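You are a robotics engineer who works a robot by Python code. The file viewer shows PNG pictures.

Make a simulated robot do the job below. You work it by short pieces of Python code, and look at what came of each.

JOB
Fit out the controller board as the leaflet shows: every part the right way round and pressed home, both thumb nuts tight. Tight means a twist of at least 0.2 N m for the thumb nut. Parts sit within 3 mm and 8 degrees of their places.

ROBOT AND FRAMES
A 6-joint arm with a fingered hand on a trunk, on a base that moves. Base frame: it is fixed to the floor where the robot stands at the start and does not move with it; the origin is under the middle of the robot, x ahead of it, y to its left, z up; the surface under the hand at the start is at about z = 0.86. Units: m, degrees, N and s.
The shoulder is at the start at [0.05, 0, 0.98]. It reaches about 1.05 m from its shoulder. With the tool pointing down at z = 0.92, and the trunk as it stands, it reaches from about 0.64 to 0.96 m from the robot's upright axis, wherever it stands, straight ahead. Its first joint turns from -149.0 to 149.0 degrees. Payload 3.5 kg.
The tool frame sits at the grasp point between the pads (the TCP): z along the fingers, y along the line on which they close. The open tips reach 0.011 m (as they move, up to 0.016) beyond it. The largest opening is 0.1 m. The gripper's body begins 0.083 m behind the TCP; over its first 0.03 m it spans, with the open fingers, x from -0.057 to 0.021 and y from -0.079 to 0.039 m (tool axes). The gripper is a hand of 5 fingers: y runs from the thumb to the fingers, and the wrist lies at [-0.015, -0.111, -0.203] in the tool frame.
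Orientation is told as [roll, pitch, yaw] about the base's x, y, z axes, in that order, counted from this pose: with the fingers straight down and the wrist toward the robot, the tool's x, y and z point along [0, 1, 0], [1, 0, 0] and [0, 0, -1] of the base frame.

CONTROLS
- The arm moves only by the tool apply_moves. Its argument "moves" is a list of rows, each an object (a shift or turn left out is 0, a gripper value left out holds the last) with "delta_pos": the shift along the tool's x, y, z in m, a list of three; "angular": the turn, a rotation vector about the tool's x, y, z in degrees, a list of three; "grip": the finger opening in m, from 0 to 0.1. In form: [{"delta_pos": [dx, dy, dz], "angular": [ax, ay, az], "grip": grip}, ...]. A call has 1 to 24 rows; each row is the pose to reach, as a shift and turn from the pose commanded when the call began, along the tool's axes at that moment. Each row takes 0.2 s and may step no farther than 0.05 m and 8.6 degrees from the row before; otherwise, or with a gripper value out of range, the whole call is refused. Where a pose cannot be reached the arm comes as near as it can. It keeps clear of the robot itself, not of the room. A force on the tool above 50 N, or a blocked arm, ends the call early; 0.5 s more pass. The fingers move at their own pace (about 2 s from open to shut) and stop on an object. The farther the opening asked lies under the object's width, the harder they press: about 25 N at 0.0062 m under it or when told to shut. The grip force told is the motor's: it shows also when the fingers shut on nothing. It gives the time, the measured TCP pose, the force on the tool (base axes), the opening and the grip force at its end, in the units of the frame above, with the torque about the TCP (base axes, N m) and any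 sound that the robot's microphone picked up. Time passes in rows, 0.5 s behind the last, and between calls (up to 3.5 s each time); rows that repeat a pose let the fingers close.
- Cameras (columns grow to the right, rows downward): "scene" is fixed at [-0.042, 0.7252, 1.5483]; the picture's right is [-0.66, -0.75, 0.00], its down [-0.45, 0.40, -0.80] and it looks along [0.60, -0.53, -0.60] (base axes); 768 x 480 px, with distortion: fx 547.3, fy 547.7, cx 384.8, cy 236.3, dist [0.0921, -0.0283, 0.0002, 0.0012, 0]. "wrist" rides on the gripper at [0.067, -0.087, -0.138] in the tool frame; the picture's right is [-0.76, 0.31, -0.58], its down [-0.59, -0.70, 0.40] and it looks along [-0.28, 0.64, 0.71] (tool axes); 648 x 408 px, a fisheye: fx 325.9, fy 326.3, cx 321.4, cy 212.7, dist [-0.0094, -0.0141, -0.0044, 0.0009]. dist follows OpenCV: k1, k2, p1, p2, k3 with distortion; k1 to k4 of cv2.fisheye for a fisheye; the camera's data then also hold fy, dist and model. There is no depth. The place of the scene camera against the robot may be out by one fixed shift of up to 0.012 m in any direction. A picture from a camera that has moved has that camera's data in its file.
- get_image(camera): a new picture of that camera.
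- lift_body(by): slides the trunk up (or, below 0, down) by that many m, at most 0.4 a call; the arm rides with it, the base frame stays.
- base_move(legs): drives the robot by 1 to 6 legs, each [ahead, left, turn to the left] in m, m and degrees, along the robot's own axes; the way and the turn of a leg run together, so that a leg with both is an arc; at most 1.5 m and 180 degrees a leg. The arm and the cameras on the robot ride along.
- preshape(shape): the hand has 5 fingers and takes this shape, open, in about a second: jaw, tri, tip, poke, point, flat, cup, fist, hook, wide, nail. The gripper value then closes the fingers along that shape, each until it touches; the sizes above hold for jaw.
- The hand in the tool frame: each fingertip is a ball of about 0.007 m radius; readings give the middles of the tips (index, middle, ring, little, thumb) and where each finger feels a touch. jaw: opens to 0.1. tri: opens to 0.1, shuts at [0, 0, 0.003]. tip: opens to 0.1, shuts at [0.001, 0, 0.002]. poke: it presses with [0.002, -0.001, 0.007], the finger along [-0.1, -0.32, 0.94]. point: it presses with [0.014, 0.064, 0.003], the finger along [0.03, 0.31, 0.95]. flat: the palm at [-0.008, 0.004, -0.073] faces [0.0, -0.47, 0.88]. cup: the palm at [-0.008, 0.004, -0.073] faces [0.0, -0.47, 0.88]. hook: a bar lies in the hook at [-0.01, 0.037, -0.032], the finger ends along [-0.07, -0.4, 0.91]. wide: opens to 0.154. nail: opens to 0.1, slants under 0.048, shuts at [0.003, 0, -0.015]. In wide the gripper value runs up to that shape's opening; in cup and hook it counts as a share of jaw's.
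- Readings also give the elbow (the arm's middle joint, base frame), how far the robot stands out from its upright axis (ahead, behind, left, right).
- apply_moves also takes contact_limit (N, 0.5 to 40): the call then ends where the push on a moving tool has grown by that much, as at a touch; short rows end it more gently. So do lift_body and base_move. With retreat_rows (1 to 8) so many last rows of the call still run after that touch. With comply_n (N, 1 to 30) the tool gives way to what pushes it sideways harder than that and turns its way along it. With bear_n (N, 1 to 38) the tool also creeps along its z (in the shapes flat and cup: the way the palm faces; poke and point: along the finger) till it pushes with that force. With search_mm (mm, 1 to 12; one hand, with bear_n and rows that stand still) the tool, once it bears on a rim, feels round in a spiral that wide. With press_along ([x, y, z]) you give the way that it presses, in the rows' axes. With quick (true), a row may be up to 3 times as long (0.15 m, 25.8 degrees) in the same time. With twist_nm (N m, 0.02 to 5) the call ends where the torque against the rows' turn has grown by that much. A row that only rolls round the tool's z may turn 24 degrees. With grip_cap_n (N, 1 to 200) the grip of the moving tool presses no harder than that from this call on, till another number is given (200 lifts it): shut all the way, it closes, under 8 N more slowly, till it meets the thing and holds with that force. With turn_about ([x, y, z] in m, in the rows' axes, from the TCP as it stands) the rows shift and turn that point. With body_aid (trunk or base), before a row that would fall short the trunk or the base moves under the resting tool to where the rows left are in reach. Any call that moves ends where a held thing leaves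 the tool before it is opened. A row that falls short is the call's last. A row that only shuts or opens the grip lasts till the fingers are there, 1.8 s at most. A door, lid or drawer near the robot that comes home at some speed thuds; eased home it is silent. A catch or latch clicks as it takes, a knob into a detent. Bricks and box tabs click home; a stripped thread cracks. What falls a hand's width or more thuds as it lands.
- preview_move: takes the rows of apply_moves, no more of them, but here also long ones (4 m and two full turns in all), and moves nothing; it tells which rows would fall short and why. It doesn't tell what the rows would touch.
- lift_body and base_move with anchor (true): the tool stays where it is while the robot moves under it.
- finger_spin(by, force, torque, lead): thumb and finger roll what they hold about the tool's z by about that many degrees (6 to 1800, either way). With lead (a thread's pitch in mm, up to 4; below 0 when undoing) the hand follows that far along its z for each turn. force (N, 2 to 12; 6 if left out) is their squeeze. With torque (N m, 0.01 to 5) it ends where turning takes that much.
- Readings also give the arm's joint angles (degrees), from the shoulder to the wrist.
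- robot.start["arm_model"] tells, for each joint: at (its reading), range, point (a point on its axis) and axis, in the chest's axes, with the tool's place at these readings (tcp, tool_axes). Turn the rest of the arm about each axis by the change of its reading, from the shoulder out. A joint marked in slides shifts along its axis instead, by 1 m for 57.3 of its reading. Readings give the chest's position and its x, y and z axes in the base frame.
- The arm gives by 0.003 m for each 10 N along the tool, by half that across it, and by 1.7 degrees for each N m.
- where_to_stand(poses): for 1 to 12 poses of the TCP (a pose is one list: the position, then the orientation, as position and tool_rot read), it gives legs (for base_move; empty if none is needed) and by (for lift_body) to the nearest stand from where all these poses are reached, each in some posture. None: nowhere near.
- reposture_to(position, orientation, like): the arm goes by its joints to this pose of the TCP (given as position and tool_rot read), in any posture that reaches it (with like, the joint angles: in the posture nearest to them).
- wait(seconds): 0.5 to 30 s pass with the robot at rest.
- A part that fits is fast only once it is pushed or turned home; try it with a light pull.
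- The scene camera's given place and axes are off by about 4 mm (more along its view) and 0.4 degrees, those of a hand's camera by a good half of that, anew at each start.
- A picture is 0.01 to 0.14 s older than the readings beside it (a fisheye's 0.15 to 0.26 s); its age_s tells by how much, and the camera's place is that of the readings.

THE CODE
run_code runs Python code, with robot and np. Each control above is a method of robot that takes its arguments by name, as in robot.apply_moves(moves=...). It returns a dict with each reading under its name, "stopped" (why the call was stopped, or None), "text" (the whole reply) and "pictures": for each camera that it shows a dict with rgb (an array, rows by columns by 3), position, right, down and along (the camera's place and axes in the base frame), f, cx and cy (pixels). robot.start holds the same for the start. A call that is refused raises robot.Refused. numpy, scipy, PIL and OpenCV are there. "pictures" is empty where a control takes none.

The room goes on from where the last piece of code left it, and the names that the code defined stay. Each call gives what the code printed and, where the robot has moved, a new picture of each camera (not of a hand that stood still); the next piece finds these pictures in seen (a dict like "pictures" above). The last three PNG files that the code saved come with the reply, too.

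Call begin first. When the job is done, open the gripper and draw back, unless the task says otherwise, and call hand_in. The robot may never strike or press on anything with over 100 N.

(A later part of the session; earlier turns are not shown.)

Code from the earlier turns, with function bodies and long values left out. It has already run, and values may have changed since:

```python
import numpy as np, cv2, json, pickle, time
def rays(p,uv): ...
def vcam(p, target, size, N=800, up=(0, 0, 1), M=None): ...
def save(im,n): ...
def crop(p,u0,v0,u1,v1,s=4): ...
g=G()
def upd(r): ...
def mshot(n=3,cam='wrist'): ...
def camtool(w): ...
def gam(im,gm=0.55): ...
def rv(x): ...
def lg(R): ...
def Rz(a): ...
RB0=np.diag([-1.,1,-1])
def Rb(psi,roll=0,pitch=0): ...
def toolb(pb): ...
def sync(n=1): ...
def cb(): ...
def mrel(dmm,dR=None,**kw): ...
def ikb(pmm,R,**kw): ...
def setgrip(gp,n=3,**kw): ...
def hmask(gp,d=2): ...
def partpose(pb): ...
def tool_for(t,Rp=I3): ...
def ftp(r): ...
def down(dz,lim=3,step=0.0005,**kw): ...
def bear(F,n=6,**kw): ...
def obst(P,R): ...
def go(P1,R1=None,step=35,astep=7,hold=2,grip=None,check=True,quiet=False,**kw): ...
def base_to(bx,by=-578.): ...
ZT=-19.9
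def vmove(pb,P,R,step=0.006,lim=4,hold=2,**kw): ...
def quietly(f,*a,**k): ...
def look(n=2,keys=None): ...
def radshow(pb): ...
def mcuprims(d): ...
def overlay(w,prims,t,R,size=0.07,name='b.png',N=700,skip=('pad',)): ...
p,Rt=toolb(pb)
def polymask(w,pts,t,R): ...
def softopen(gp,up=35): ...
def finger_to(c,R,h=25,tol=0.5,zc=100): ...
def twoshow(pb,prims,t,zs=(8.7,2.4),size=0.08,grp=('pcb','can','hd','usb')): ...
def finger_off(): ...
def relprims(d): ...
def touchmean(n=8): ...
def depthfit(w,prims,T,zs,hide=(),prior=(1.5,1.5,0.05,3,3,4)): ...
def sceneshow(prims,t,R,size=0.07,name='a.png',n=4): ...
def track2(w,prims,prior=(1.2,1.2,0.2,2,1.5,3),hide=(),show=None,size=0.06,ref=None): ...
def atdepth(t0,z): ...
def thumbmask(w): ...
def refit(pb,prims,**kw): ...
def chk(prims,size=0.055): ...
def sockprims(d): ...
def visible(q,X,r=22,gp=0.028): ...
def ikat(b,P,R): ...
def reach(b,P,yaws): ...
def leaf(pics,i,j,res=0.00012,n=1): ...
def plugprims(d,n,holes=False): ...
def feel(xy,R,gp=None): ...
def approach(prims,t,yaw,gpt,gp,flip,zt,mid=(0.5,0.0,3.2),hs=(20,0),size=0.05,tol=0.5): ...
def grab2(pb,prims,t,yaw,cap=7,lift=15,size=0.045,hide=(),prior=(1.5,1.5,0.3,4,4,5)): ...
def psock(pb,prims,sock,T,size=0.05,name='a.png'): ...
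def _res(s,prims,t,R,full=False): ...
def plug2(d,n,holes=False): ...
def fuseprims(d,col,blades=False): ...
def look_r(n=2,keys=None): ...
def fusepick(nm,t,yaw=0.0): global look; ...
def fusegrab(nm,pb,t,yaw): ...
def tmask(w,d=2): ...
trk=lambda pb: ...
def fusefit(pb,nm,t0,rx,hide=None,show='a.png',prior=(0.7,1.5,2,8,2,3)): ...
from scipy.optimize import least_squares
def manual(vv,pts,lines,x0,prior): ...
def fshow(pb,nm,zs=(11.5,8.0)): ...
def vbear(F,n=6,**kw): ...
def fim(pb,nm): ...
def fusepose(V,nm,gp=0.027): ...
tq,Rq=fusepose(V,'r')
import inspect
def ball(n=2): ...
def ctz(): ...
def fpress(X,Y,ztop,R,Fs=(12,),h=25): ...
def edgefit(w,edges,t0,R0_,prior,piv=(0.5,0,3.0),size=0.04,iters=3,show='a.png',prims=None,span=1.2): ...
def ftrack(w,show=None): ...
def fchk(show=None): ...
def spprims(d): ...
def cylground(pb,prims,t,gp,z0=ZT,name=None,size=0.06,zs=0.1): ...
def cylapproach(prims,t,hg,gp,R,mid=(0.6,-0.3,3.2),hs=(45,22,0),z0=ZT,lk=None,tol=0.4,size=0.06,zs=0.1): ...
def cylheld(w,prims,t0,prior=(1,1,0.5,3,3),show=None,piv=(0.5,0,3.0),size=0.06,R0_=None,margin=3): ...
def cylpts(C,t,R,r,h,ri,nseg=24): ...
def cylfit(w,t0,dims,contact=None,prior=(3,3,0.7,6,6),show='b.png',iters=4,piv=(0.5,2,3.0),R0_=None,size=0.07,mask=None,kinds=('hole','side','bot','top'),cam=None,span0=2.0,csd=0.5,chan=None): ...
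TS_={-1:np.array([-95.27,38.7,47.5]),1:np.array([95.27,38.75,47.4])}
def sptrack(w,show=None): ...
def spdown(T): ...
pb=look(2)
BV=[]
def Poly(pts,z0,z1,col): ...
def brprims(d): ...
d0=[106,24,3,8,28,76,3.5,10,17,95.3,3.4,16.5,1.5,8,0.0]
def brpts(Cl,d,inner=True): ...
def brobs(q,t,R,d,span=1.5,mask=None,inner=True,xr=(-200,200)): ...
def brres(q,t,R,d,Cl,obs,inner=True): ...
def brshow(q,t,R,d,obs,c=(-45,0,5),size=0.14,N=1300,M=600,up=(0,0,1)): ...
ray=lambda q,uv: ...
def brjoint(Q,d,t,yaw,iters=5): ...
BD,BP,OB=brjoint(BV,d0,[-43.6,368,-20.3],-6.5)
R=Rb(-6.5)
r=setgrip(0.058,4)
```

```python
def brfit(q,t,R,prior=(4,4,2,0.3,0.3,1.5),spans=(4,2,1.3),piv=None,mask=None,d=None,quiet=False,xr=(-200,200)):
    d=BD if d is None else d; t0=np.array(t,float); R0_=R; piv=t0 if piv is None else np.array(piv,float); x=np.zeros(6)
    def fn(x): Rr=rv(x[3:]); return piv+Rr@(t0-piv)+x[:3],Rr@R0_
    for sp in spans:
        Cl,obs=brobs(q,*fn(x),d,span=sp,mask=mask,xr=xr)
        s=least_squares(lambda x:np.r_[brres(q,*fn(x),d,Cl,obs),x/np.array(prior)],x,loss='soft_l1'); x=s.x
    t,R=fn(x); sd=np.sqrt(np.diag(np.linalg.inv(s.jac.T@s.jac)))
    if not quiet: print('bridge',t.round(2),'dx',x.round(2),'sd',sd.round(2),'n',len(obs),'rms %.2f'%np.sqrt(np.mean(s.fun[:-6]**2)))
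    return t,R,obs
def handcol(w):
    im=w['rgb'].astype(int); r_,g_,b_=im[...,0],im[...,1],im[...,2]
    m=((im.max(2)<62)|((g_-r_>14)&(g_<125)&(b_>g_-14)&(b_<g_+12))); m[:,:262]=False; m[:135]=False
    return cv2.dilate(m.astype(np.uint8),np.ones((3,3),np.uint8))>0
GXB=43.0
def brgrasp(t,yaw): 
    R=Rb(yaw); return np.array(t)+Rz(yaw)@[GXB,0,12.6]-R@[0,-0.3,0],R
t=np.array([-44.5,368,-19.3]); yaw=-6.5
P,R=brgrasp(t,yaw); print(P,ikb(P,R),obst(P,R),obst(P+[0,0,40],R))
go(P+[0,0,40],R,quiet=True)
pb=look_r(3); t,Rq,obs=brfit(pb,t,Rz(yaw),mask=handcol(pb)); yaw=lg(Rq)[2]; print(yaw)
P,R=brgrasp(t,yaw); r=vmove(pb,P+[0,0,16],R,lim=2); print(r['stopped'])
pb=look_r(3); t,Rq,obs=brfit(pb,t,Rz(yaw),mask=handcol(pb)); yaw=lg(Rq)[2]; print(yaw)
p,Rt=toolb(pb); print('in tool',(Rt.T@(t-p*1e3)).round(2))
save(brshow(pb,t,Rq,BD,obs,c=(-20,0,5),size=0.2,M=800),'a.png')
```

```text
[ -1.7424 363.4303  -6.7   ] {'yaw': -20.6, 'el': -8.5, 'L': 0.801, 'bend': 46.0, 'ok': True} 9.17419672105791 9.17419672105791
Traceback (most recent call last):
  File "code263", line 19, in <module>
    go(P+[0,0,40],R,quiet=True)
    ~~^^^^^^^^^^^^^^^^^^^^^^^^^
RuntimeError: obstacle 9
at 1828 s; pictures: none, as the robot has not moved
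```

```python
w=base_to(-265,-525)
P,R=brgrasp(t,yaw); print(ikb(P,R),ikb(np.array([43,38.7,48.]),Rb(0)),ikb(np.array([43,38.7,75.]),Rb(0)))
go(P+[0,-30,45],R,quiet=True); r=go(P+[0,0,40],R,quiet=True,check=False,step=5,contact_limit=3); print(r['stopped'])
pb=look_r(3); t,Rq,obs=brfit(pb,t,Rz(yaw),mask=handcol(pb),spans=(6,4,2,1.3)); yaw=lg(Rq)[2]; print(yaw)
P,R=brgrasp(t,yaw); r=vmove(pb,P+[0,0,16],R,lim=2); print(r['stopped'])
pb=look_r(3); t,Rq,obs=brfit(pb,t,Rz(yaw),mask=handcol(pb)); yaw=lg(Rq)[2]; print(yaw)
p,Rt=toolb(pb); print('in tool',(Rt.T@(t-p*1e3)).round(2))
save(brshow(pb,t,Rq,BD,obs,c=(-20,0,5),size=0.2,M=800),'a.png')
```

```text
base [-266. -525.] [-0.0921, 0.3155, 18.9] tool [-46.5 234.8  30.5]
{'yaw': -20.1, 'el': -8.7, 'L': 0.783, 'bend': 45.7, 'ok': True} {'yaw': -38.8, 'el': -7.1, 'L': 0.521, 'bend': 55.7, 'ok': True} {'yaw': -38.8, 'el': -4.1, 'L': 0.518, 'bend': 58.4, 'ok': True}
None
bridge [-44.54 366.69 -20.14] dx [-0.04 -1.31 -0.84 -0.16  0.06 -0.07] sd [0.08 0.13 0.27 0.22 0.17 0.09] n 201 rms 0.33
-6.57497901179204
None
bridge [-44.47 367.8  -18.64] dx [ 0.07  1.1   1.5  -0.1   0.04 -0.  ] sd [0.08 0.14 0.24 0.19 0.16 0.1 ] n 191 rms 0.43
-6.577966791486741
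in tool [42.45  0.07 27.6 ]
at 1834 s; pictures: scene, wrist, a.png
```

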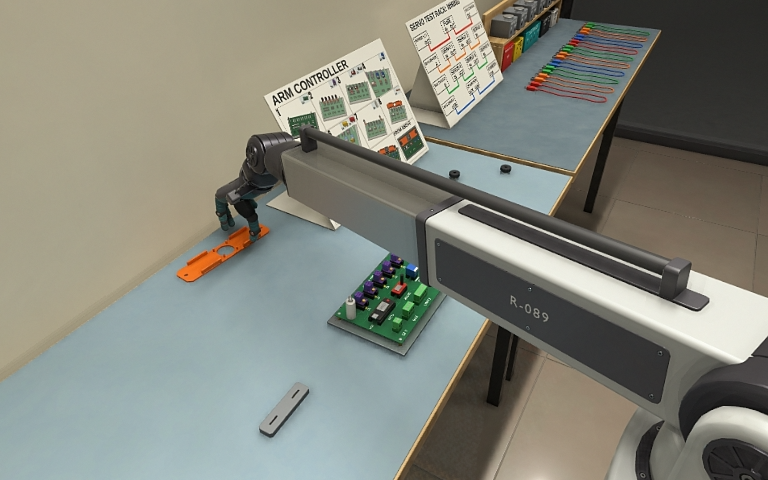

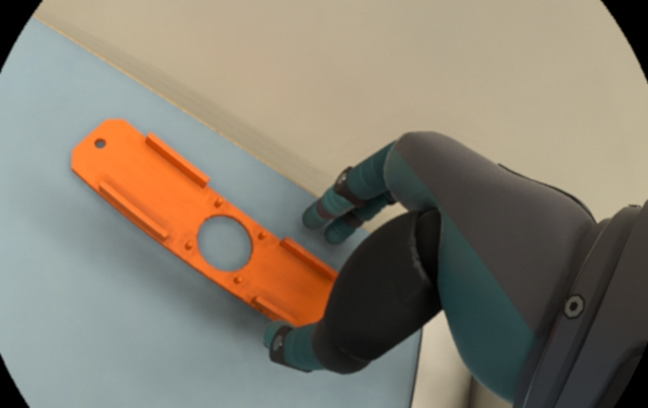

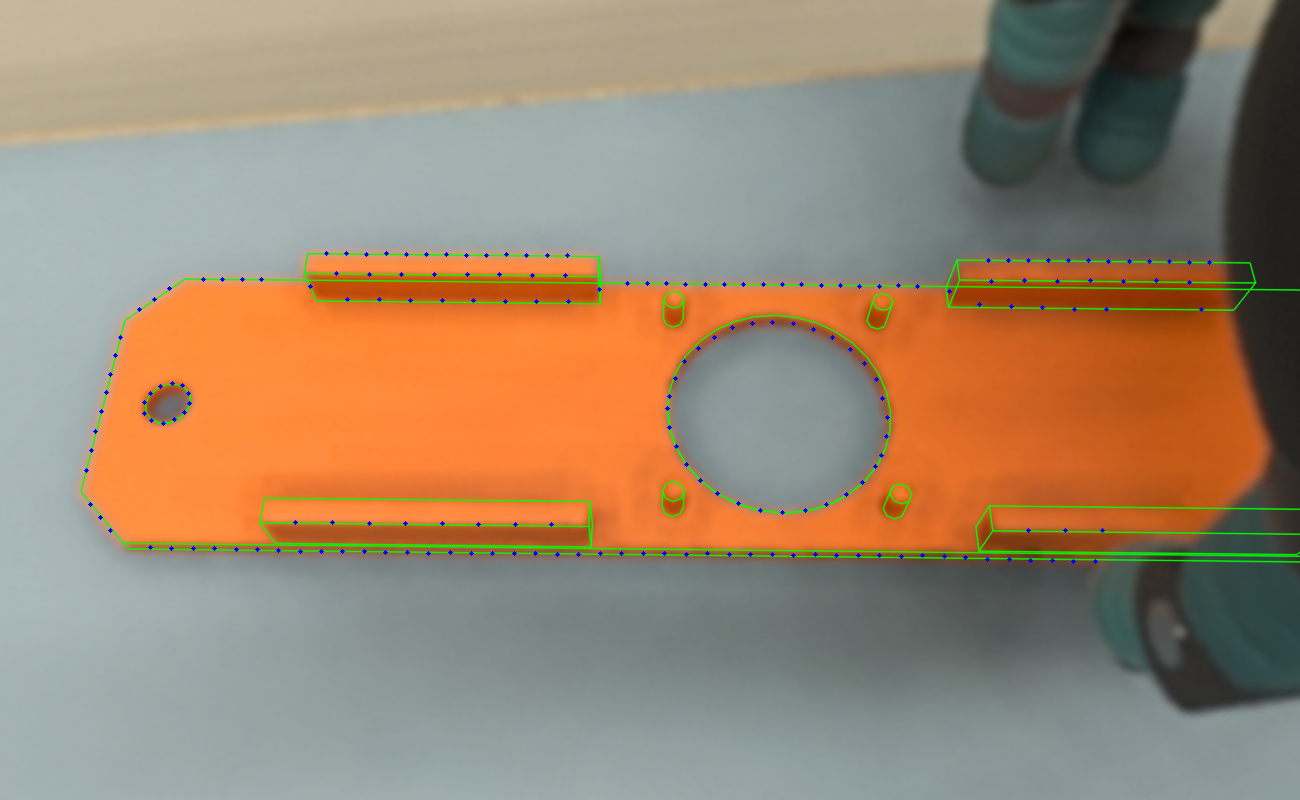

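```python
r=mrel([0,0,-11],step=0.002,hold=1,quiet=True,contact_limit=2); print(r['stopped'],r.get('touch'))
r=down(7,lim=1.5,step=0.0005); r=bear(1.5,4); print(r['touch'])
pb=look_r(3); t,Rq,obs=brfit(pb,t,Rz(yaw),mask=handcol(pb)); p,Rt=toolb(pb); print('in tool',(Rt.T@(t-p*1e3)).round(2),lg(Rt.T@Rq@RB0).round(1))
r=setgrip(0.051,4); print(ftp(r),r['touch'])
pb=look_r(3); t,Rq,obs=brfit(pb,t,Rz(yaw),mask=handcol(pb)); p,Rt=toolb(pb); print('in tool',(Rt.T@(t-p*1e3)).round(2),lg(Rt.T@Rq@RB0).round(1))
save(brshow(pb,t,Rq,BD,obs,c=(10,0,5),size=0.14,M=900),'a.png')
```

```text
None None
t=1838.6 idx [ 9.1 36.2  4.2] th [  1.  -37.5   1.6] gf 0.0 touch [None, [3.7, -39.0, 11.8]] F [0.2, -1.0, 0.8] Fb [ 1.  -0.1  0.8] []
bear 1.5 t=1839.7 idx [ 9.1 36.2  4.2] th [ -0.4 -37.9   2.4] gf 0.0 touch None F [0.3, 0.7, 0.4] mean [0.27, -0.01, 2.53] | []
Traceback (most recent call last):
  File "code265", line 2, in <module>
    r=down(7,lim=1.5,step=0.0005); r=bear(1.5,4); print(r['touch'])
                                                        ~^^^^^^^^^
KeyError: 'touch'
at 1840 s; pictures: scene, wrist
```

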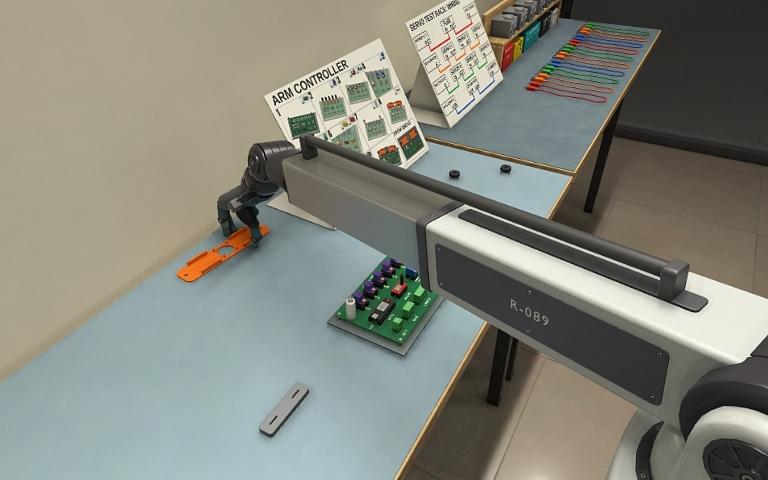

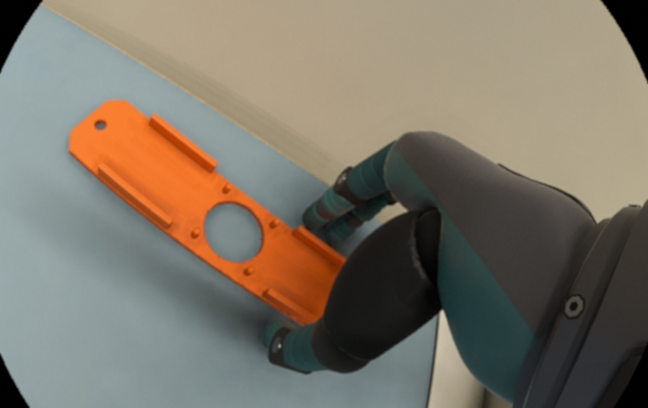

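```python
def brt(show=None):
    global t,yaw
    pb=look_r(3); t,Rq,obs=brfit(pb,t,Rz(yaw),mask=handcol(pb),quiet=True); p,Rt=toolb(pb); g.tH=Rt.T@(t-p*1e3); g.RH=Rt.T@Rq; print('in tool',g.tH.round(2),lg(g.RH@RB0).round(1))
    if show: save(brshow(pb,t,Rq,BD,obs,c=(10,0,5),size=0.14,M=900),show)
r=bear(2.5,5); print(r.get('touch')); brt()
r=upd(robot.apply_moves(moves=[dict(grip=0.052)]*5,bear_n=2.5)); sync(1); print(ftp(r),r.get('touch')); brt('a.png')
```

```text
bear 2.5 t=1840.9 idx [ 9.1 36.2  4.2] th [ -0.4 -37.9   2.4] gf 0.1 touch [None, [4.5, -39.2, 11.4]] F [-0.2, -0.1, 2.5] mean [-0.03, 0.3, 2.24] | []
[None, None, None, None, [0.0045, -0.0392, 0.0114]]
in tool [43.31 -0.23 10.57] [ 0.1 -0.1  0.1]
t=1843.4 idx [ 8.8 33.   3.8] th [  0.2 -34.6   2.6] gf 0.1 touch [None, [4.2, -37.6, 11.4]] F [1.4, 0.6, 4.0] [None, None, None, None, [0.0042, -0.0376, 0.0114]]
in tool [43.33  2.01 10.89] [0.2 0.1 1.1]
at 1843 s; pictures: scene, wrist, a.png
```

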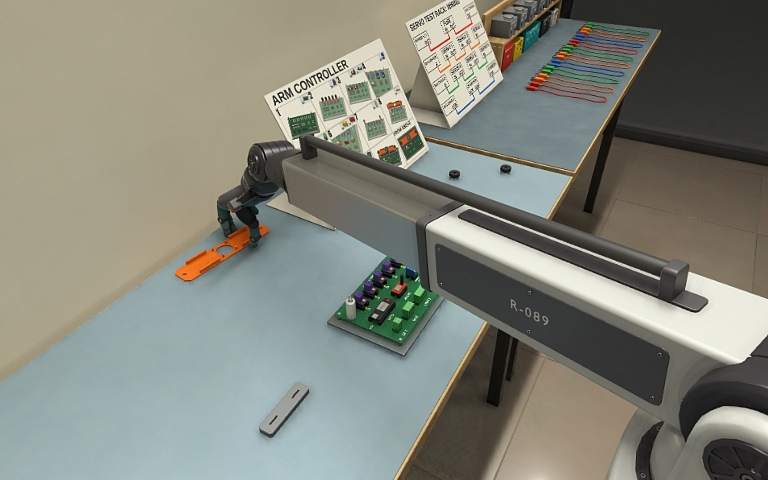

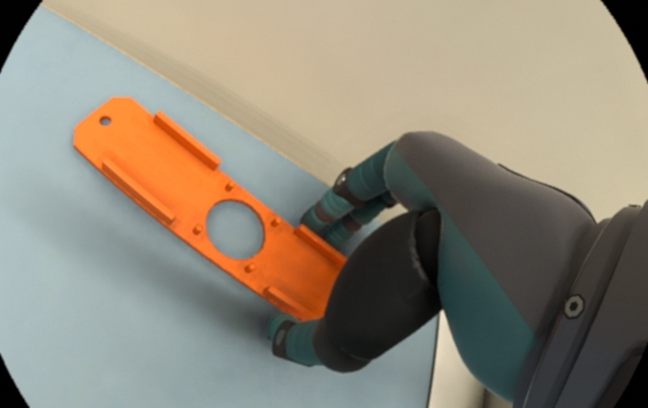

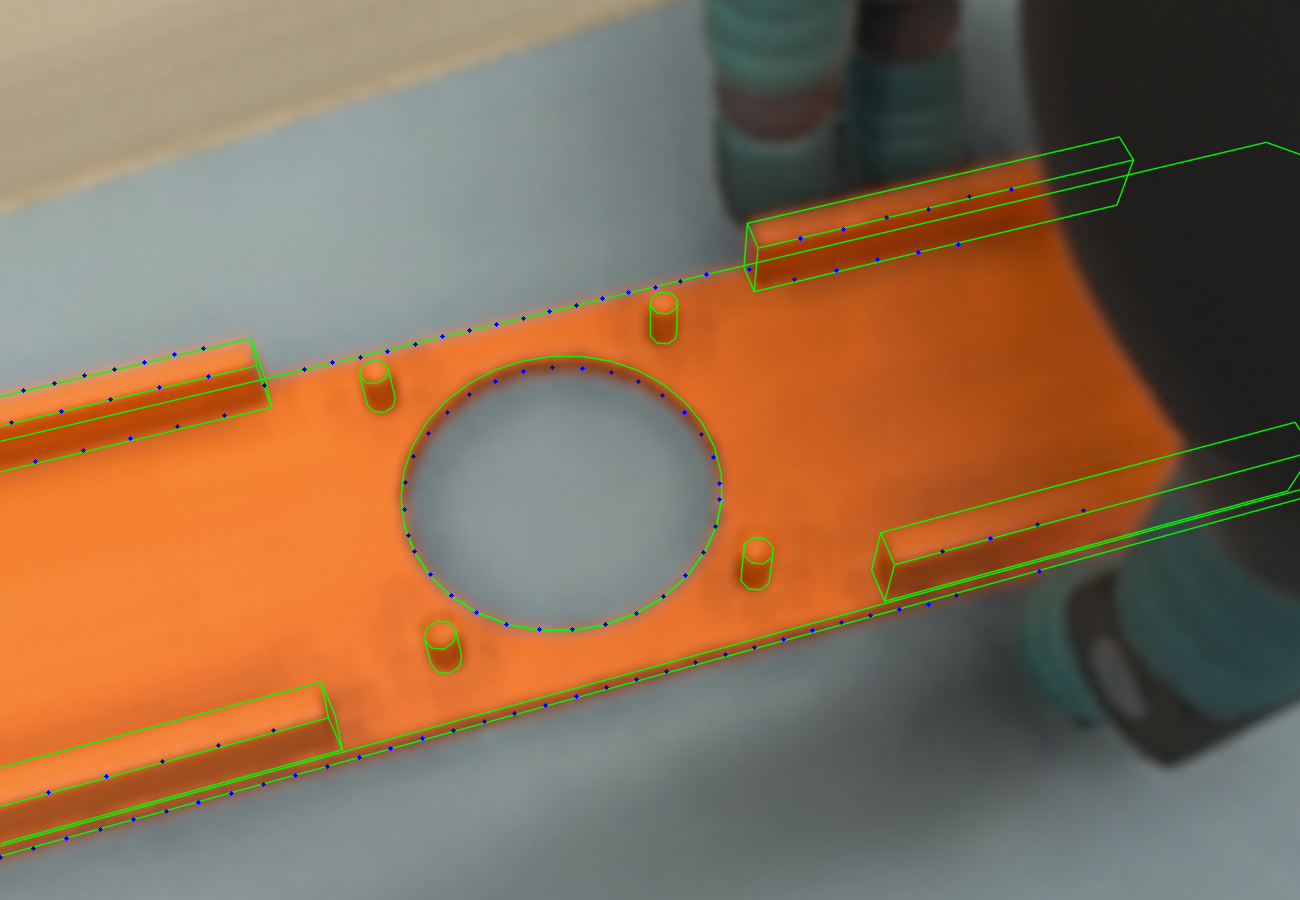

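```python
r=upd(robot.apply_moves(moves=[dict(grip=0.0)]*6,grip_cap_n=10,bear_n=2)); sync(1); print(ftp(r),r.get('touch'))
r=upd(robot.wait(seconds=1)); print(ftp(r),r.get('touch'),r['opening'] if 'opening' in r else '')
def brh(show=None,prior=(3,3,2,4,4,3),spans=(4,2.5,1.3),w=None,quiet=False):
    w=w or mshot(3); ct=camtool(w); tt,Rq,obs=brfit(ct,g.tH,g.RH,mask=handcol(w),quiet=True,prior=prior,piv=(0,0,3),spans=spans); g.tH,g.RH=tt,Rq
    if not quiet: print('in tool',g.tH.round(2),lg(g.RH@RB0).round(2),len(obs))
    if show: save(brshow(ct,tt,Rq,BD,obs,c=(-20,0,5),size=0.2,M=800,up=(0,0,-1)),show)
brh()
r=mrel([0,0,4],step=0.001,hold=2,quiet=True); print(ftp(r),r.get('touch'),r['stopped']); brh('a.png')
```

```text
t=1845.1 idx [ 9.  23.8  4.2] th [  0.  -32.    2.4] gf 10.2 touch [[8.8, 19.3, 3.9], [-0.9, -26.4, 2.6]] F [0.0, -0.5, -0.1] [[0.0088, 0.0193, 0.0039], [-0.0089, 0.0181, 0.0047], None, None, [-0.0009, -0.0264, 0.0026]]
t=1846.1 idx [ 9.  23.8  4.2] th [  0.  -32.    2.4] gf 9.9 touch [[9.4, 18.7, 4.3], [-1.5, -27.8, 3.0]] F [-0.1, 1.4, -0.5] [[0.0094, 0.0187, 0.0043], [-0.0078, 0.0183, 0.0042], None, None, [-0.0015, -0.0278, 0.003]] 
in tool [43.86 -2.09 11.17] [0.49 0.24 3.35] 172
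t=1847.6 idx [ 9.  23.8  4.2] th [  0.  -32.    2.4] gf 10.4 touch [[9.1, 18.4, 3.9], [-1.0, -26.5, 3.5]] F [-0.1, -0.7, -0.2] [[0.0091, 0.0184, 0.0039], [-0.0082, 0.0182, 0.004], None, None, [-0.001, -0.0265, 0.0035]] None
in tool [43.71 -2.21 12.25] [ 0.65 -1.16  3.31] 174
at 1848 s; pictures: scene, wrist, a.png
```

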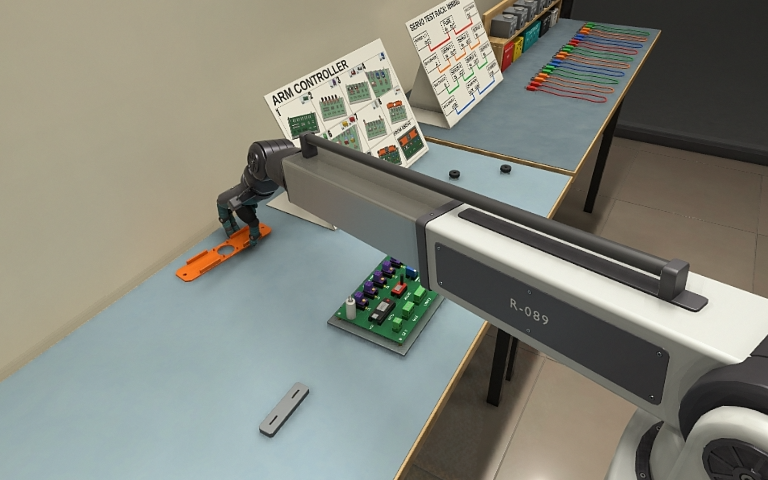

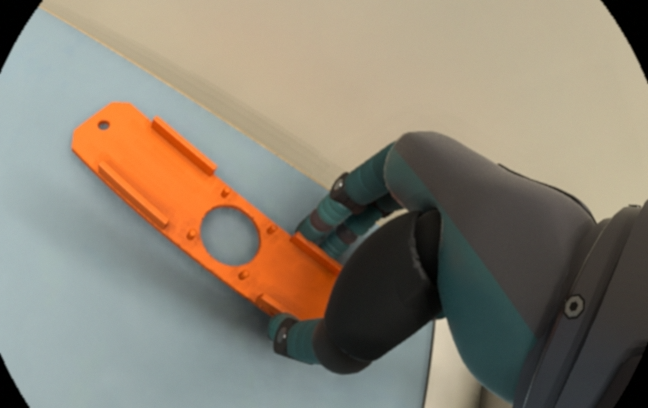

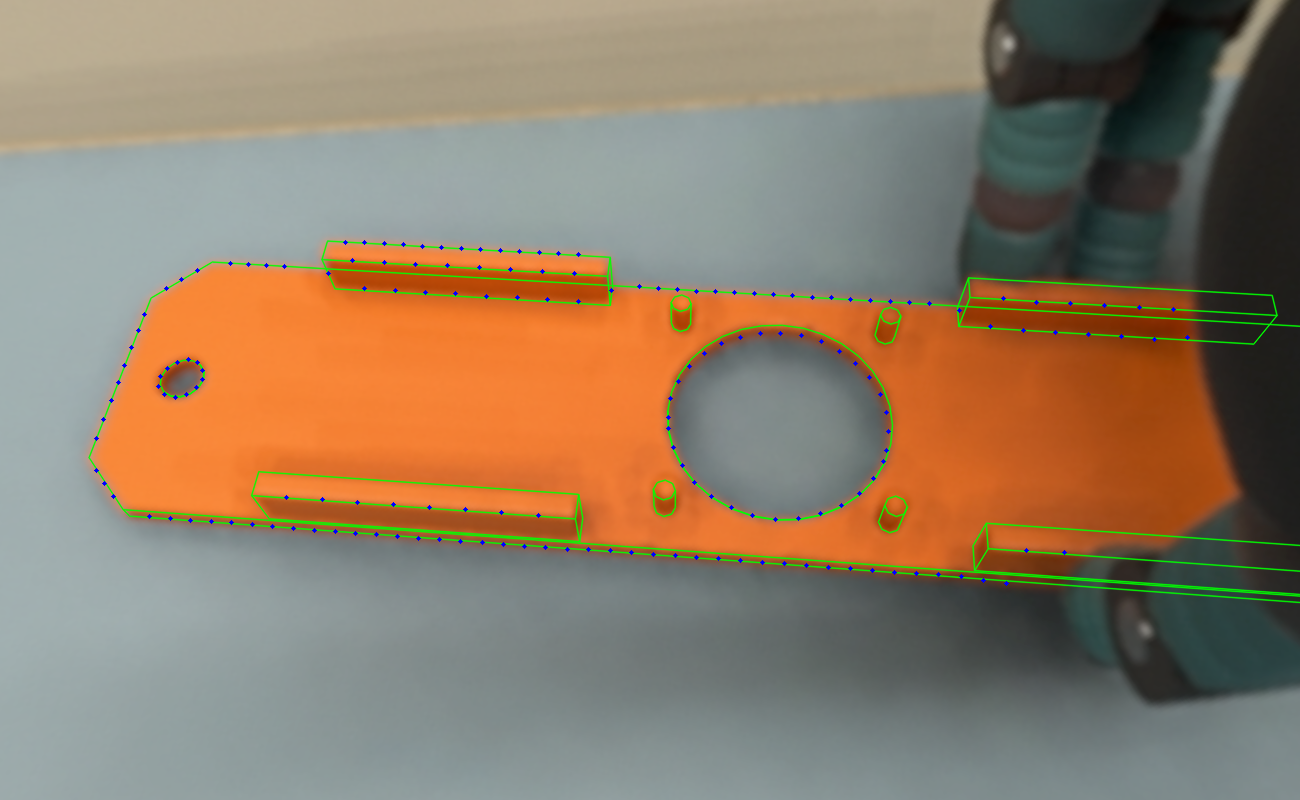

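```python
for dz in (3,3,4):
    r=mrel([0,0,dz],step=0.001,hold=2,quiet=True); print(ftp(r),r['stopped']); brh()
for i in range(3):
    r=upd(robot.wait(seconds=2)); brh()
print(r.get('touch'))
```

```text
t=1848.9 idx [ 9.  23.8  4.2] th [  0.  -32.    2.4] gf 10.1 touch [[8.9, 19.1, 4.3], [-1.1, -27.0, 3.3]] F [-0.3, 0.1, -0.8] None
in tool [43.6  -2.2  12.92] [ 0.55 -1.87  3.28] 174
t=1850.2 idx [ 9.  23.8  4.2] th [  0.  -32.    2.4] gf 10.2 touch [[9.0, 19.0, 3.7], [-0.6, -27.1, 3.3]] F [-0.3, 0.4, -0.8] None
in tool [43.56 -2.14 13.09] [ 0.38 -1.73  3.16] 174
t=1851.7 idx [ 9.  23.8  4.2] th [  0.  -32.    2.4] gf 10.1 touch [[8.4, 19.2, 4.3], [-1.4, -26.7, 3.1]] F [-0.4, -0.1, -0.4] None
in tool [43.6  -2.23 12.99] [ 0.53 -1.89  3.27] 173
in tool [43.59 -2.23 12.99] [ 0.52 -1.84  3.23] 174
in tool [43.6  -2.24 12.96] [ 0.53 -1.88  3.26] 173
in tool [43.59 -2.23 12.98] [ 0.52 -1.85  3.23] 174
[[0.0095, 0.0188, 0.005], [-0.0081, 0.0177, 0.0036], None, None, [-0.0016, -0.0274, 0.0033]]
at 1858 s; pictures: scene, wrist
```

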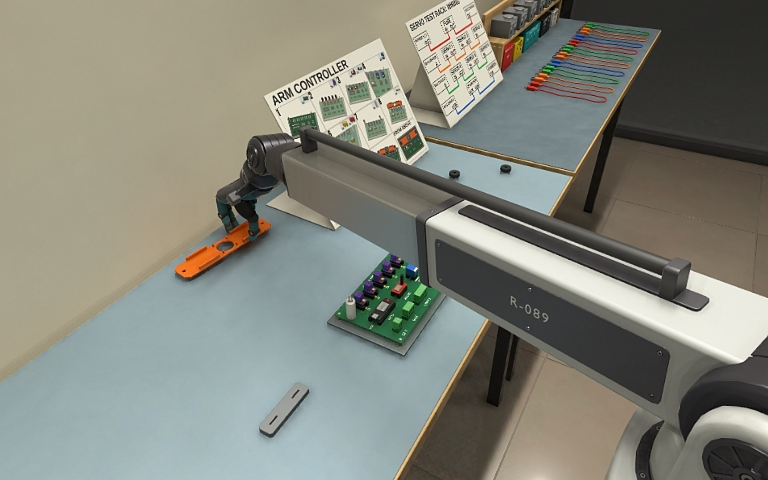

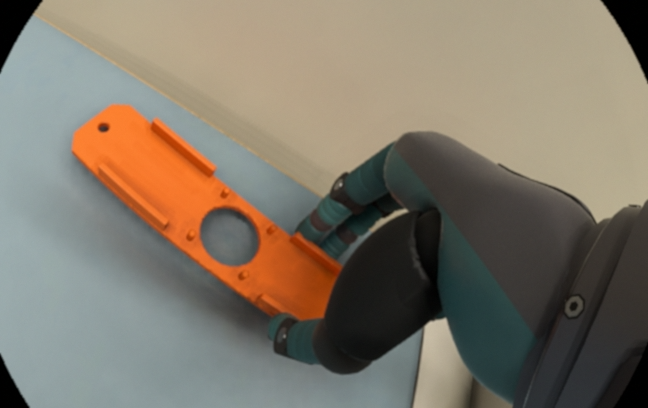

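```python
sync(1); P0,R0_=cb()
r=go([P0[0],P0[1]-60,P0[2]+8],R0_,quiet=True,check=False,step=6,hold=0); print(r['stopped'])
P,R=tool_for([-30,150,5]); r=go(P,R,quiet=True,step=12,hold=2); print(r['stopped'],ftp(r)); brh()
P,R=tool_for([0,140,68]); r=go(P,R,quiet=True,step=8,hold=2); print(r['stopped'],ftp(r)); brh()
P,R=tool_for([0,38.7,66]); print(ikb(P,R)); r=go(P,R,quiet=True,step=8,hold=2); print(r['stopped'],ftp(r))
pb=look(3); brh(w=pb,show='a.png'); print(pb['ok'],partpose(pb)[0],lg(partpose(pb)[1]))
```

```text
None
None t=1863.5 idx [ 9.  23.8  4.2] th [  0.  -32.    2.4] gf 9.7 touch [[9.0, 19.0, 3.8], [-1.1, -27.9, 3.1]] F [-1.3, 0.1, 0.4]
in tool [43.45 -2.46 13.21] [ 0.38 -2.62  3.16] 175
None t=1866.1 idx [ 9.  23.8  4.2] th [  0.  -32.    2.4] gf 9.8 touch [[9.8, 18.4, 3.8], [-1.1, -27.4, 3.3]] F [0.7, 0.6, 0.4]
in tool [43.45 -2.36 13.38] [ 0.45 -2.68  3.12] 175
{'yaw': -39.7, 'el': -4.0, 'L': 0.531, 'bend': 61.7, 'ok': True}
None t=1869.3 idx [ 9.  23.8  4.2] th [  0.  -32.    2.4] gf 10.0 touch [[9.6, 18.6, 4.1], [-1.2, -26.7, 3.4]] F [-0.3, -0.7, -0.3]
in tool [43.42 -2.6  13.32] [ 0.52 -3.17  3.18] 169
True [-0.4026 38.2049 66.416 ] [ 0.1782 -0.6647 -0.1886]
at 1869 s; pictures: scene, wrist, a.png
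```

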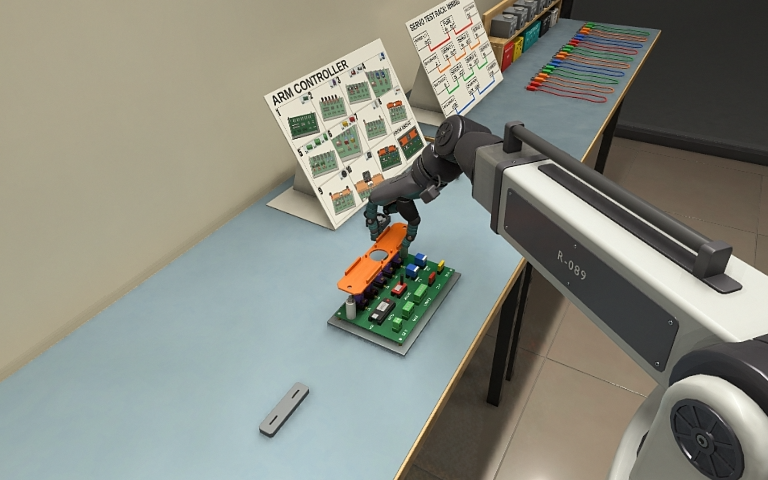

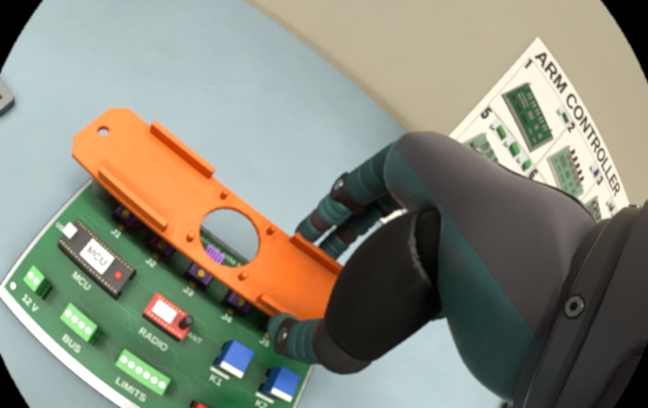

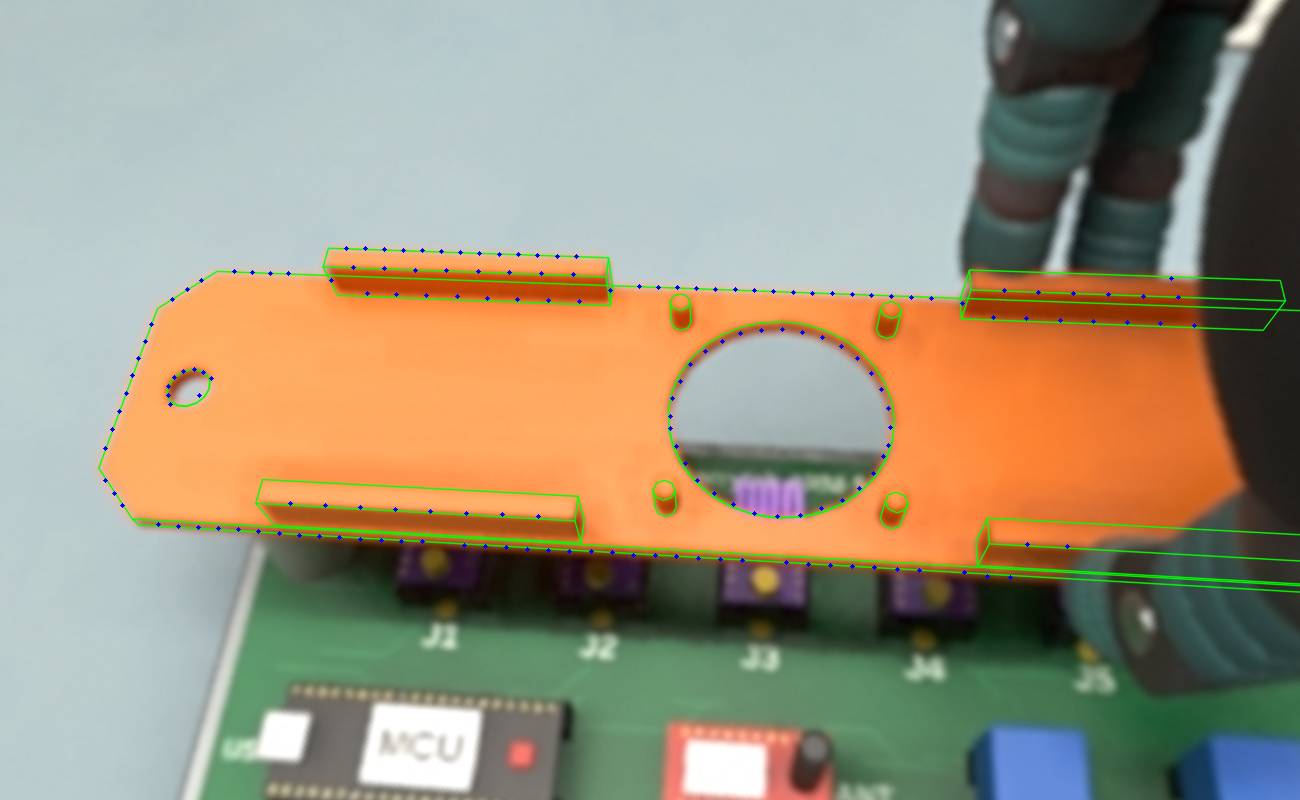

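```python
def brstate(n=2,show=None):
    pb=look(n); assert pb['ok']; brh(w=pb,quiet=True,spans=(2.5,1.3)); tp,Rq=partpose(pb)
    hL=tp+Rq@[-95.3,0,0]; hR=tp+Rq@[95.3,0,0]
    print('holes L',(hL-TS_[-1]).round(2),'R',(hR-TS_[1]).round(2),'rot',lg(Rq).round(2),'| in tool',g.tH.round(1),lg(g.RH@RB0).round(1),g.r['wrist_force'])
    if show:
        v=vcam(pb,hL*1e-3,0.04,500); im=gam(v['rgb'],0.9); s=mshot(3,'scene')
        save(np.hstack([im,cv2.resize(crop(s,330,215,430,315,5),(500,500))]),show)
    return pb,tp,Rq
def bralign(z,tilt=0.0,it=5,tol=0.4):
    Tt=np.array([0,38.72,z]); Rp=rv([0,tilt,0.015])
    for i in range(it+1):
        pb,tp,Rq=brstate(); dr=lg(Rp@Rq.T); d=Tt-tp
        eL=d+(Rp-Rq)@[-95.3,0,0]; eR=d+(Rp-Rq)@[95.3,0,0]
        if (max(abs(eL[:2]).max(),abs(eR[:2]).max())<tol and max(abs(eL[2]),abs(eR[2]))<1.0) or i==it: return pb
        p,Rt=toolb(pb); k=1.0 if max(abs(eL).max(),abs(eR).max())>2 else 0.7
        if abs(dr[0])<0.7: dr[0]=0
        Rr=rv(dr); Pn=Tt-Rr@(tp-p*1e3)
        r=mrel((Pn-p*1e3)*k,dr*k,hold=3,quiet=True,step=0.004,contact_limit=2.5)
        if r['stopped']: print('TOUCH',ftp(r)); return brstate()[0]
pb=bralign(55,it=2); pb=bralign(51,it=6); brstate(show='a.png');
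```

```text
holes L [-0.43 -0.17 17.78] R [-0.38 -0.83 20.07] rot [ 0.25 -0.66 -0.18] | in tool [43.4 -2.6 13.4] [ 0.4 -3.2  3.2] [-0.3, -0.7, -0.3]
holes L [-0.11 -0.61  8.45] R [-0.05 -0.07  8.39] rot [-0.11  0.05  0.18] | in tool [43.4 -2.6 13.4] [ 0.3 -3.2  3.1] [-0.1, -0.5, 0.0]
holes L [-0.41 -0.51  7.41] R [-0.35 -0.28  7.76] rot [-0.23 -0.07  0.08] | in tool [43.4 -2.7 13.2] [ 0.4 -3.3  3.2] [0.5, -0.1, 0.0]
holes L [-0.41 -0.5   7.37] R [-0.35 -0.26  7.77] rot [-0.26 -0.09  0.09] | in tool [43.4 -2.7 13.3] [ 0.5 -3.3  3.2] [0.5, -0.1, 0.0]
holes L [0.18 0.28 3.14] R [0.24 0.46 3.89] rot [-0.06 -0.2   0.07] | in tool [43.4 -2.7 13.2] [ 0.5 -3.4  3.3] [0.2, -0.1, -0.1]
holes L [0.18 0.2  3.25] R [0.24 0.51 3.9 ] rot [-0.09 -0.16  0.11] | in tool [43.4 -2.7 13.2] [ 0.5 -3.3  3.2] [-0.2, 0.0, 0.2]
holes L [0.14 0.1  4.16] R [ 0.19 -0.63  2.69] rot [ 0.09  0.47 -0.21] | in tool [43.4 -2.6 13.4] [ 0.4 -3.2  3.2] [-0.4, 0.0, 0.0]
holes L [-0.82  0.39  4.96] R [-0.77  0.09  3.71] rot [ 0.6   0.41 -0.08] | in tool [43.4 -2.8 13.3] [ 0.2 -3.2  3.1] [-0.7, 0.1, -0.7]
holes L [ 0.57 -0.27  2.72] R [0.63 0.22 3.48] rot [ 0.69 -0.2   0.16] | in tool [43.5 -2.9 13.2] [-0.4 -3.2  2.8] [0.9, 0.7, 0.0]
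holes L [ 0.54 -0.28  2.73] R [0.6  0.2  3.55] rot [ 0.65 -0.22  0.16] | in tool [43.5 -2.9 13.2] [-0.4 -3.2  2.8] [0.5, 0.1, -0.4]
holes L [ 0.54 -0.27  2.7 ] R [0.6  0.15 3.66] rot [ 0.6  -0.26  0.14] | in tool [43.5 -2.9 13.1] [-0.3 -3.2  2.8] [0.5, 0.1, -0.4]
at 1878 s; pictures: scene, wrist, a.png
```

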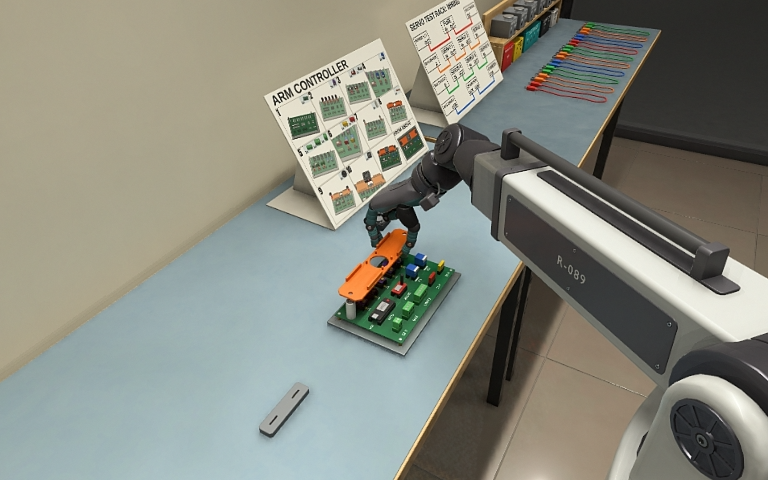

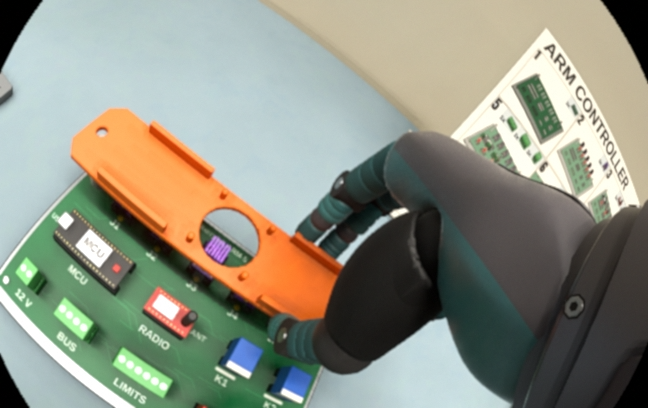

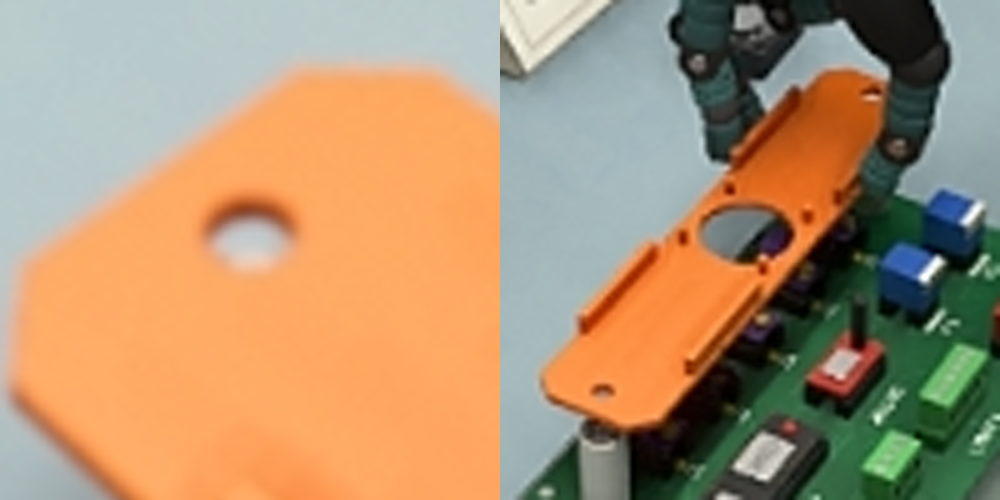

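```python
def brstep(dz):
    pb,tp,Rq=quietly(brstate); d=np.array([0,38.72,0])-tp
    r=mrel([d[0]*0.6,d[1]*0.6,-dz],step=0.0005,hold=2,quiet=True,contact_limit=1.5)
    if r['stopped']: print('STOP',ftp(r))
    pb,tp,Rq=brstate(); return r,tp,Rq
a0=lg(g.RH@RB0)[1]
for i in range(4):
    r,tp,Rq=brstep(2)
    if r['stopped'] or abs(lg(g.RH@RB0)[1]-a0)>0.7: break
brstate(show='a.png');
```

```text
holes L [-0.32  0.49  4.72] R [-0.36 -0.38 -1.36] rot [ 1.27  1.85 -0.27] | in tool [43.7 -2.2 12.7] [-1.  -1.2  3.2] [-0.4, 0.0, -0.4]
holes L [-0.35  0.52  4.73] R [-0.38 -0.6  -1.04] rot [ 1.1   1.76 -0.34] | in tool [43.7 -2.3 12.5] [-0.8 -1.3  3.2] [-0.4, 0.0, -0.4]
at 1880 s; pictures: scene, wrist, a.png
```

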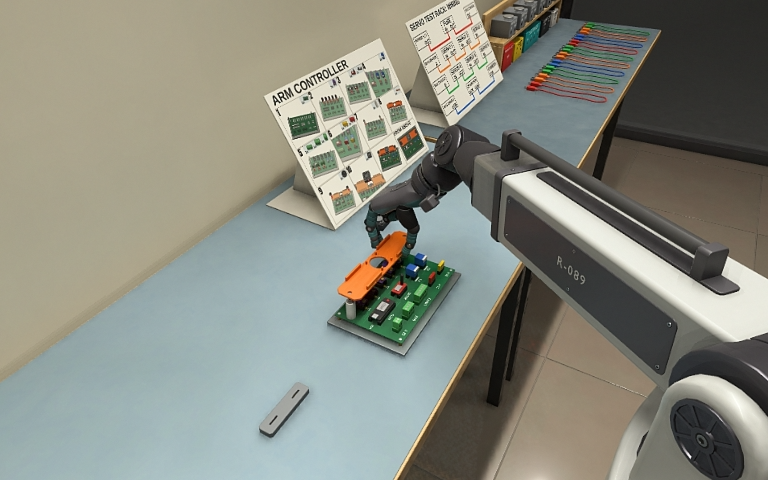

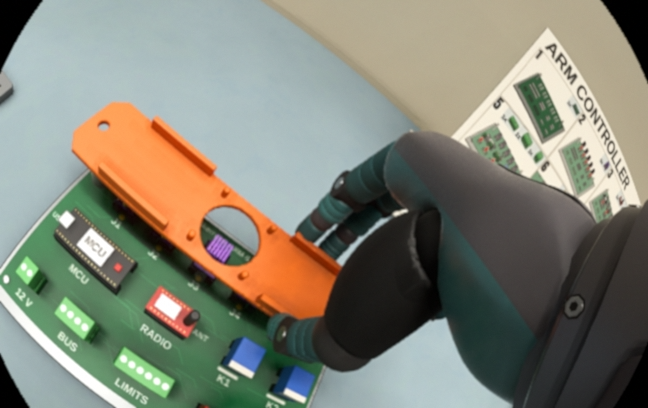

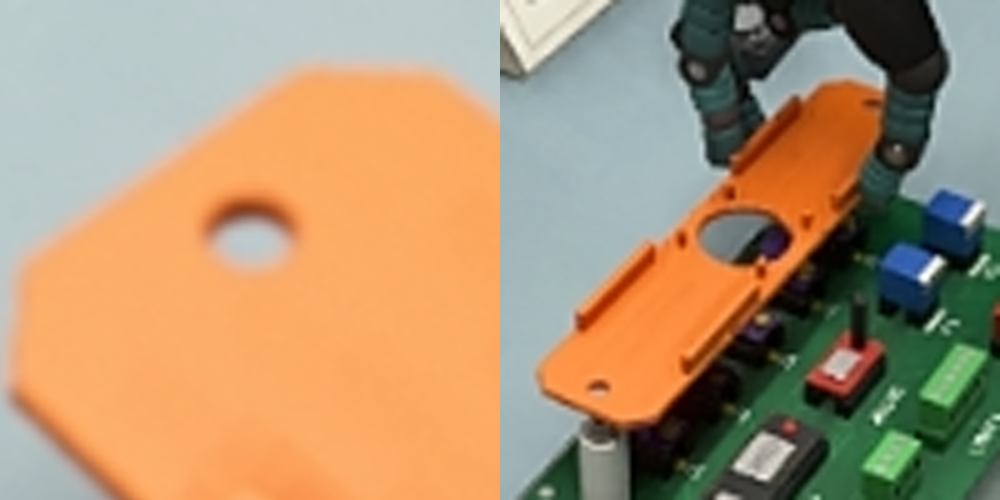

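```python
print((np.array(g.r['fingertips'])*1e3).round(1).tolist(),g.r.get('touch'))
def brmove(zL,zR,k=0.7):
    pb,tp,Rq=quietly(brstate); tilt=np.degrees(np.arctan2(zL-zR,190.6)); Rp=rv([0,tilt,0.015]); Tt=np.array([0,38.72,47.45+(zL+zR)/2])
    dr=lg(Rp@Rq.T); dr[0]*=0.5*(abs(dr[0])>0.7); dr[2]*=k; p,Rt=toolb(pb)
    Tt[:2]=tp[:2]+(Tt[:2]-tp[:2])*k; Pn=Tt-rv(dr)@(tp-p*1e3)
    r=mrel(Pn-p*1e3,dr,step=0.0005,astep=0.3,hold=3,quiet=True,contact_limit=1.5)
    if r['stopped']: print('STOP',ftp(r))
    pb,tp,Rq=brstate(); return r,tp,Rq
r,tp,Rq=brmove(2.5,-2.5)
r,tp,Rq=brmove(1.0,-3.0)
brstate(show='a.png');
```

```text
[[9.1, 22.6, 4.2], [-9.3, 23.0, 4.4], [-22.9, -19.3, -55.6], [-31.7, -17.0, -61.9], [-0.1, -31.9, 4.0]] [[0.0097, 0.0191, 0.0038], [-0.0079, 0.0177, 0.0045], None, None, [-0.0001, -0.0269, 0.0047]]
holes L [-0.38 -0.45  3.1 ] R [-0.43 -0.02 -3.08] rot [0.47 1.89 0.14] | in tool [43.7 -2.3 12.4] [-0.9 -1.3  3.3] [-0.2, -0.7, 0.0]
holes L [-0.01 -0.59  1.9 ] R [ 0.    0.83 -2.28] rot [-0.23  1.29  0.44] | in tool [43.6 -2.4 12.2] [-0.3 -1.1  3. ] [0.1, 1.2, -0.7]
holes L [-0.02 -0.55  1.86] R [-0.01  0.73 -2.15] rot [-0.23  1.24  0.4 ] | in tool [43.6 -2.5 12.2] [-0.3 -1.1  3. ] [0.1, 1.2, -0.7]
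at 1883 s; pictures: scene, wrist, a.png
```

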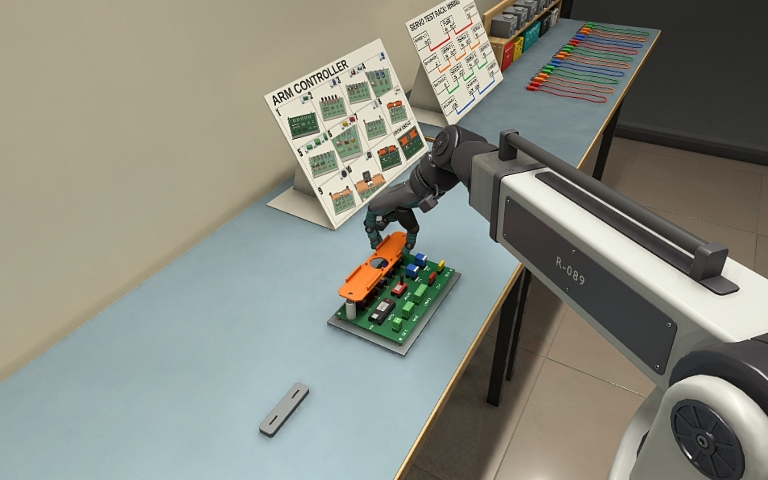

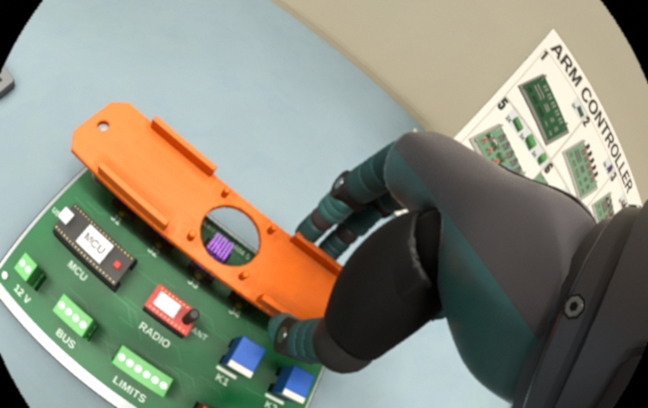

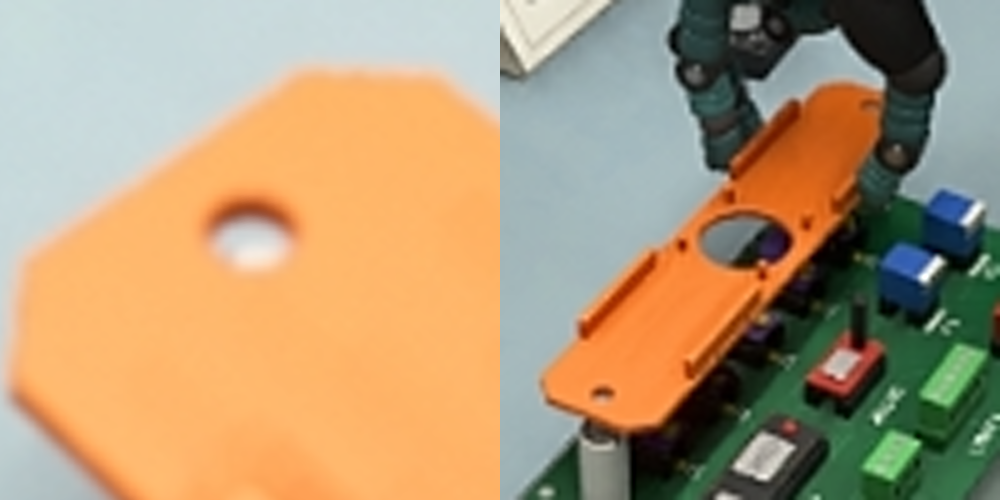

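```python
r,tp,Rq=brmove(-0.5,-4.0)
r,tp,Rq=brmove(-3.0,-5.0)
brstate(show='a.png');
```

```text
holes L [ 0.28  0.45 -2.18] R [ 0.33  0.24 -4.03] rot [-0.29  0.59 -0.05] | in tool [43.6 -2.6 12.1] [-0.  -1.5  3.1] [0.2, -0.3, 0.7]
holes L [ 0.18  0.15 -8.32] R [ 0.16  0.28 -2.63] rot [ 0.37 -1.68  0.06] | in tool [43.3 -2.6 13.9] [-0.3 -3.9  3. ] [-0.7, -0.2, -0.9]
holes L [ 0.22  0.27 -8.58] R [ 0.19  0.31 -2.66] rot [ 0.46 -1.75  0.03] | in tool [43.2 -2.5 14. ] [-0.4 -4.   3. ] [-0.7, -0.2, -0.9]
at 1886 s; pictures: scene, wrist, a.png
```

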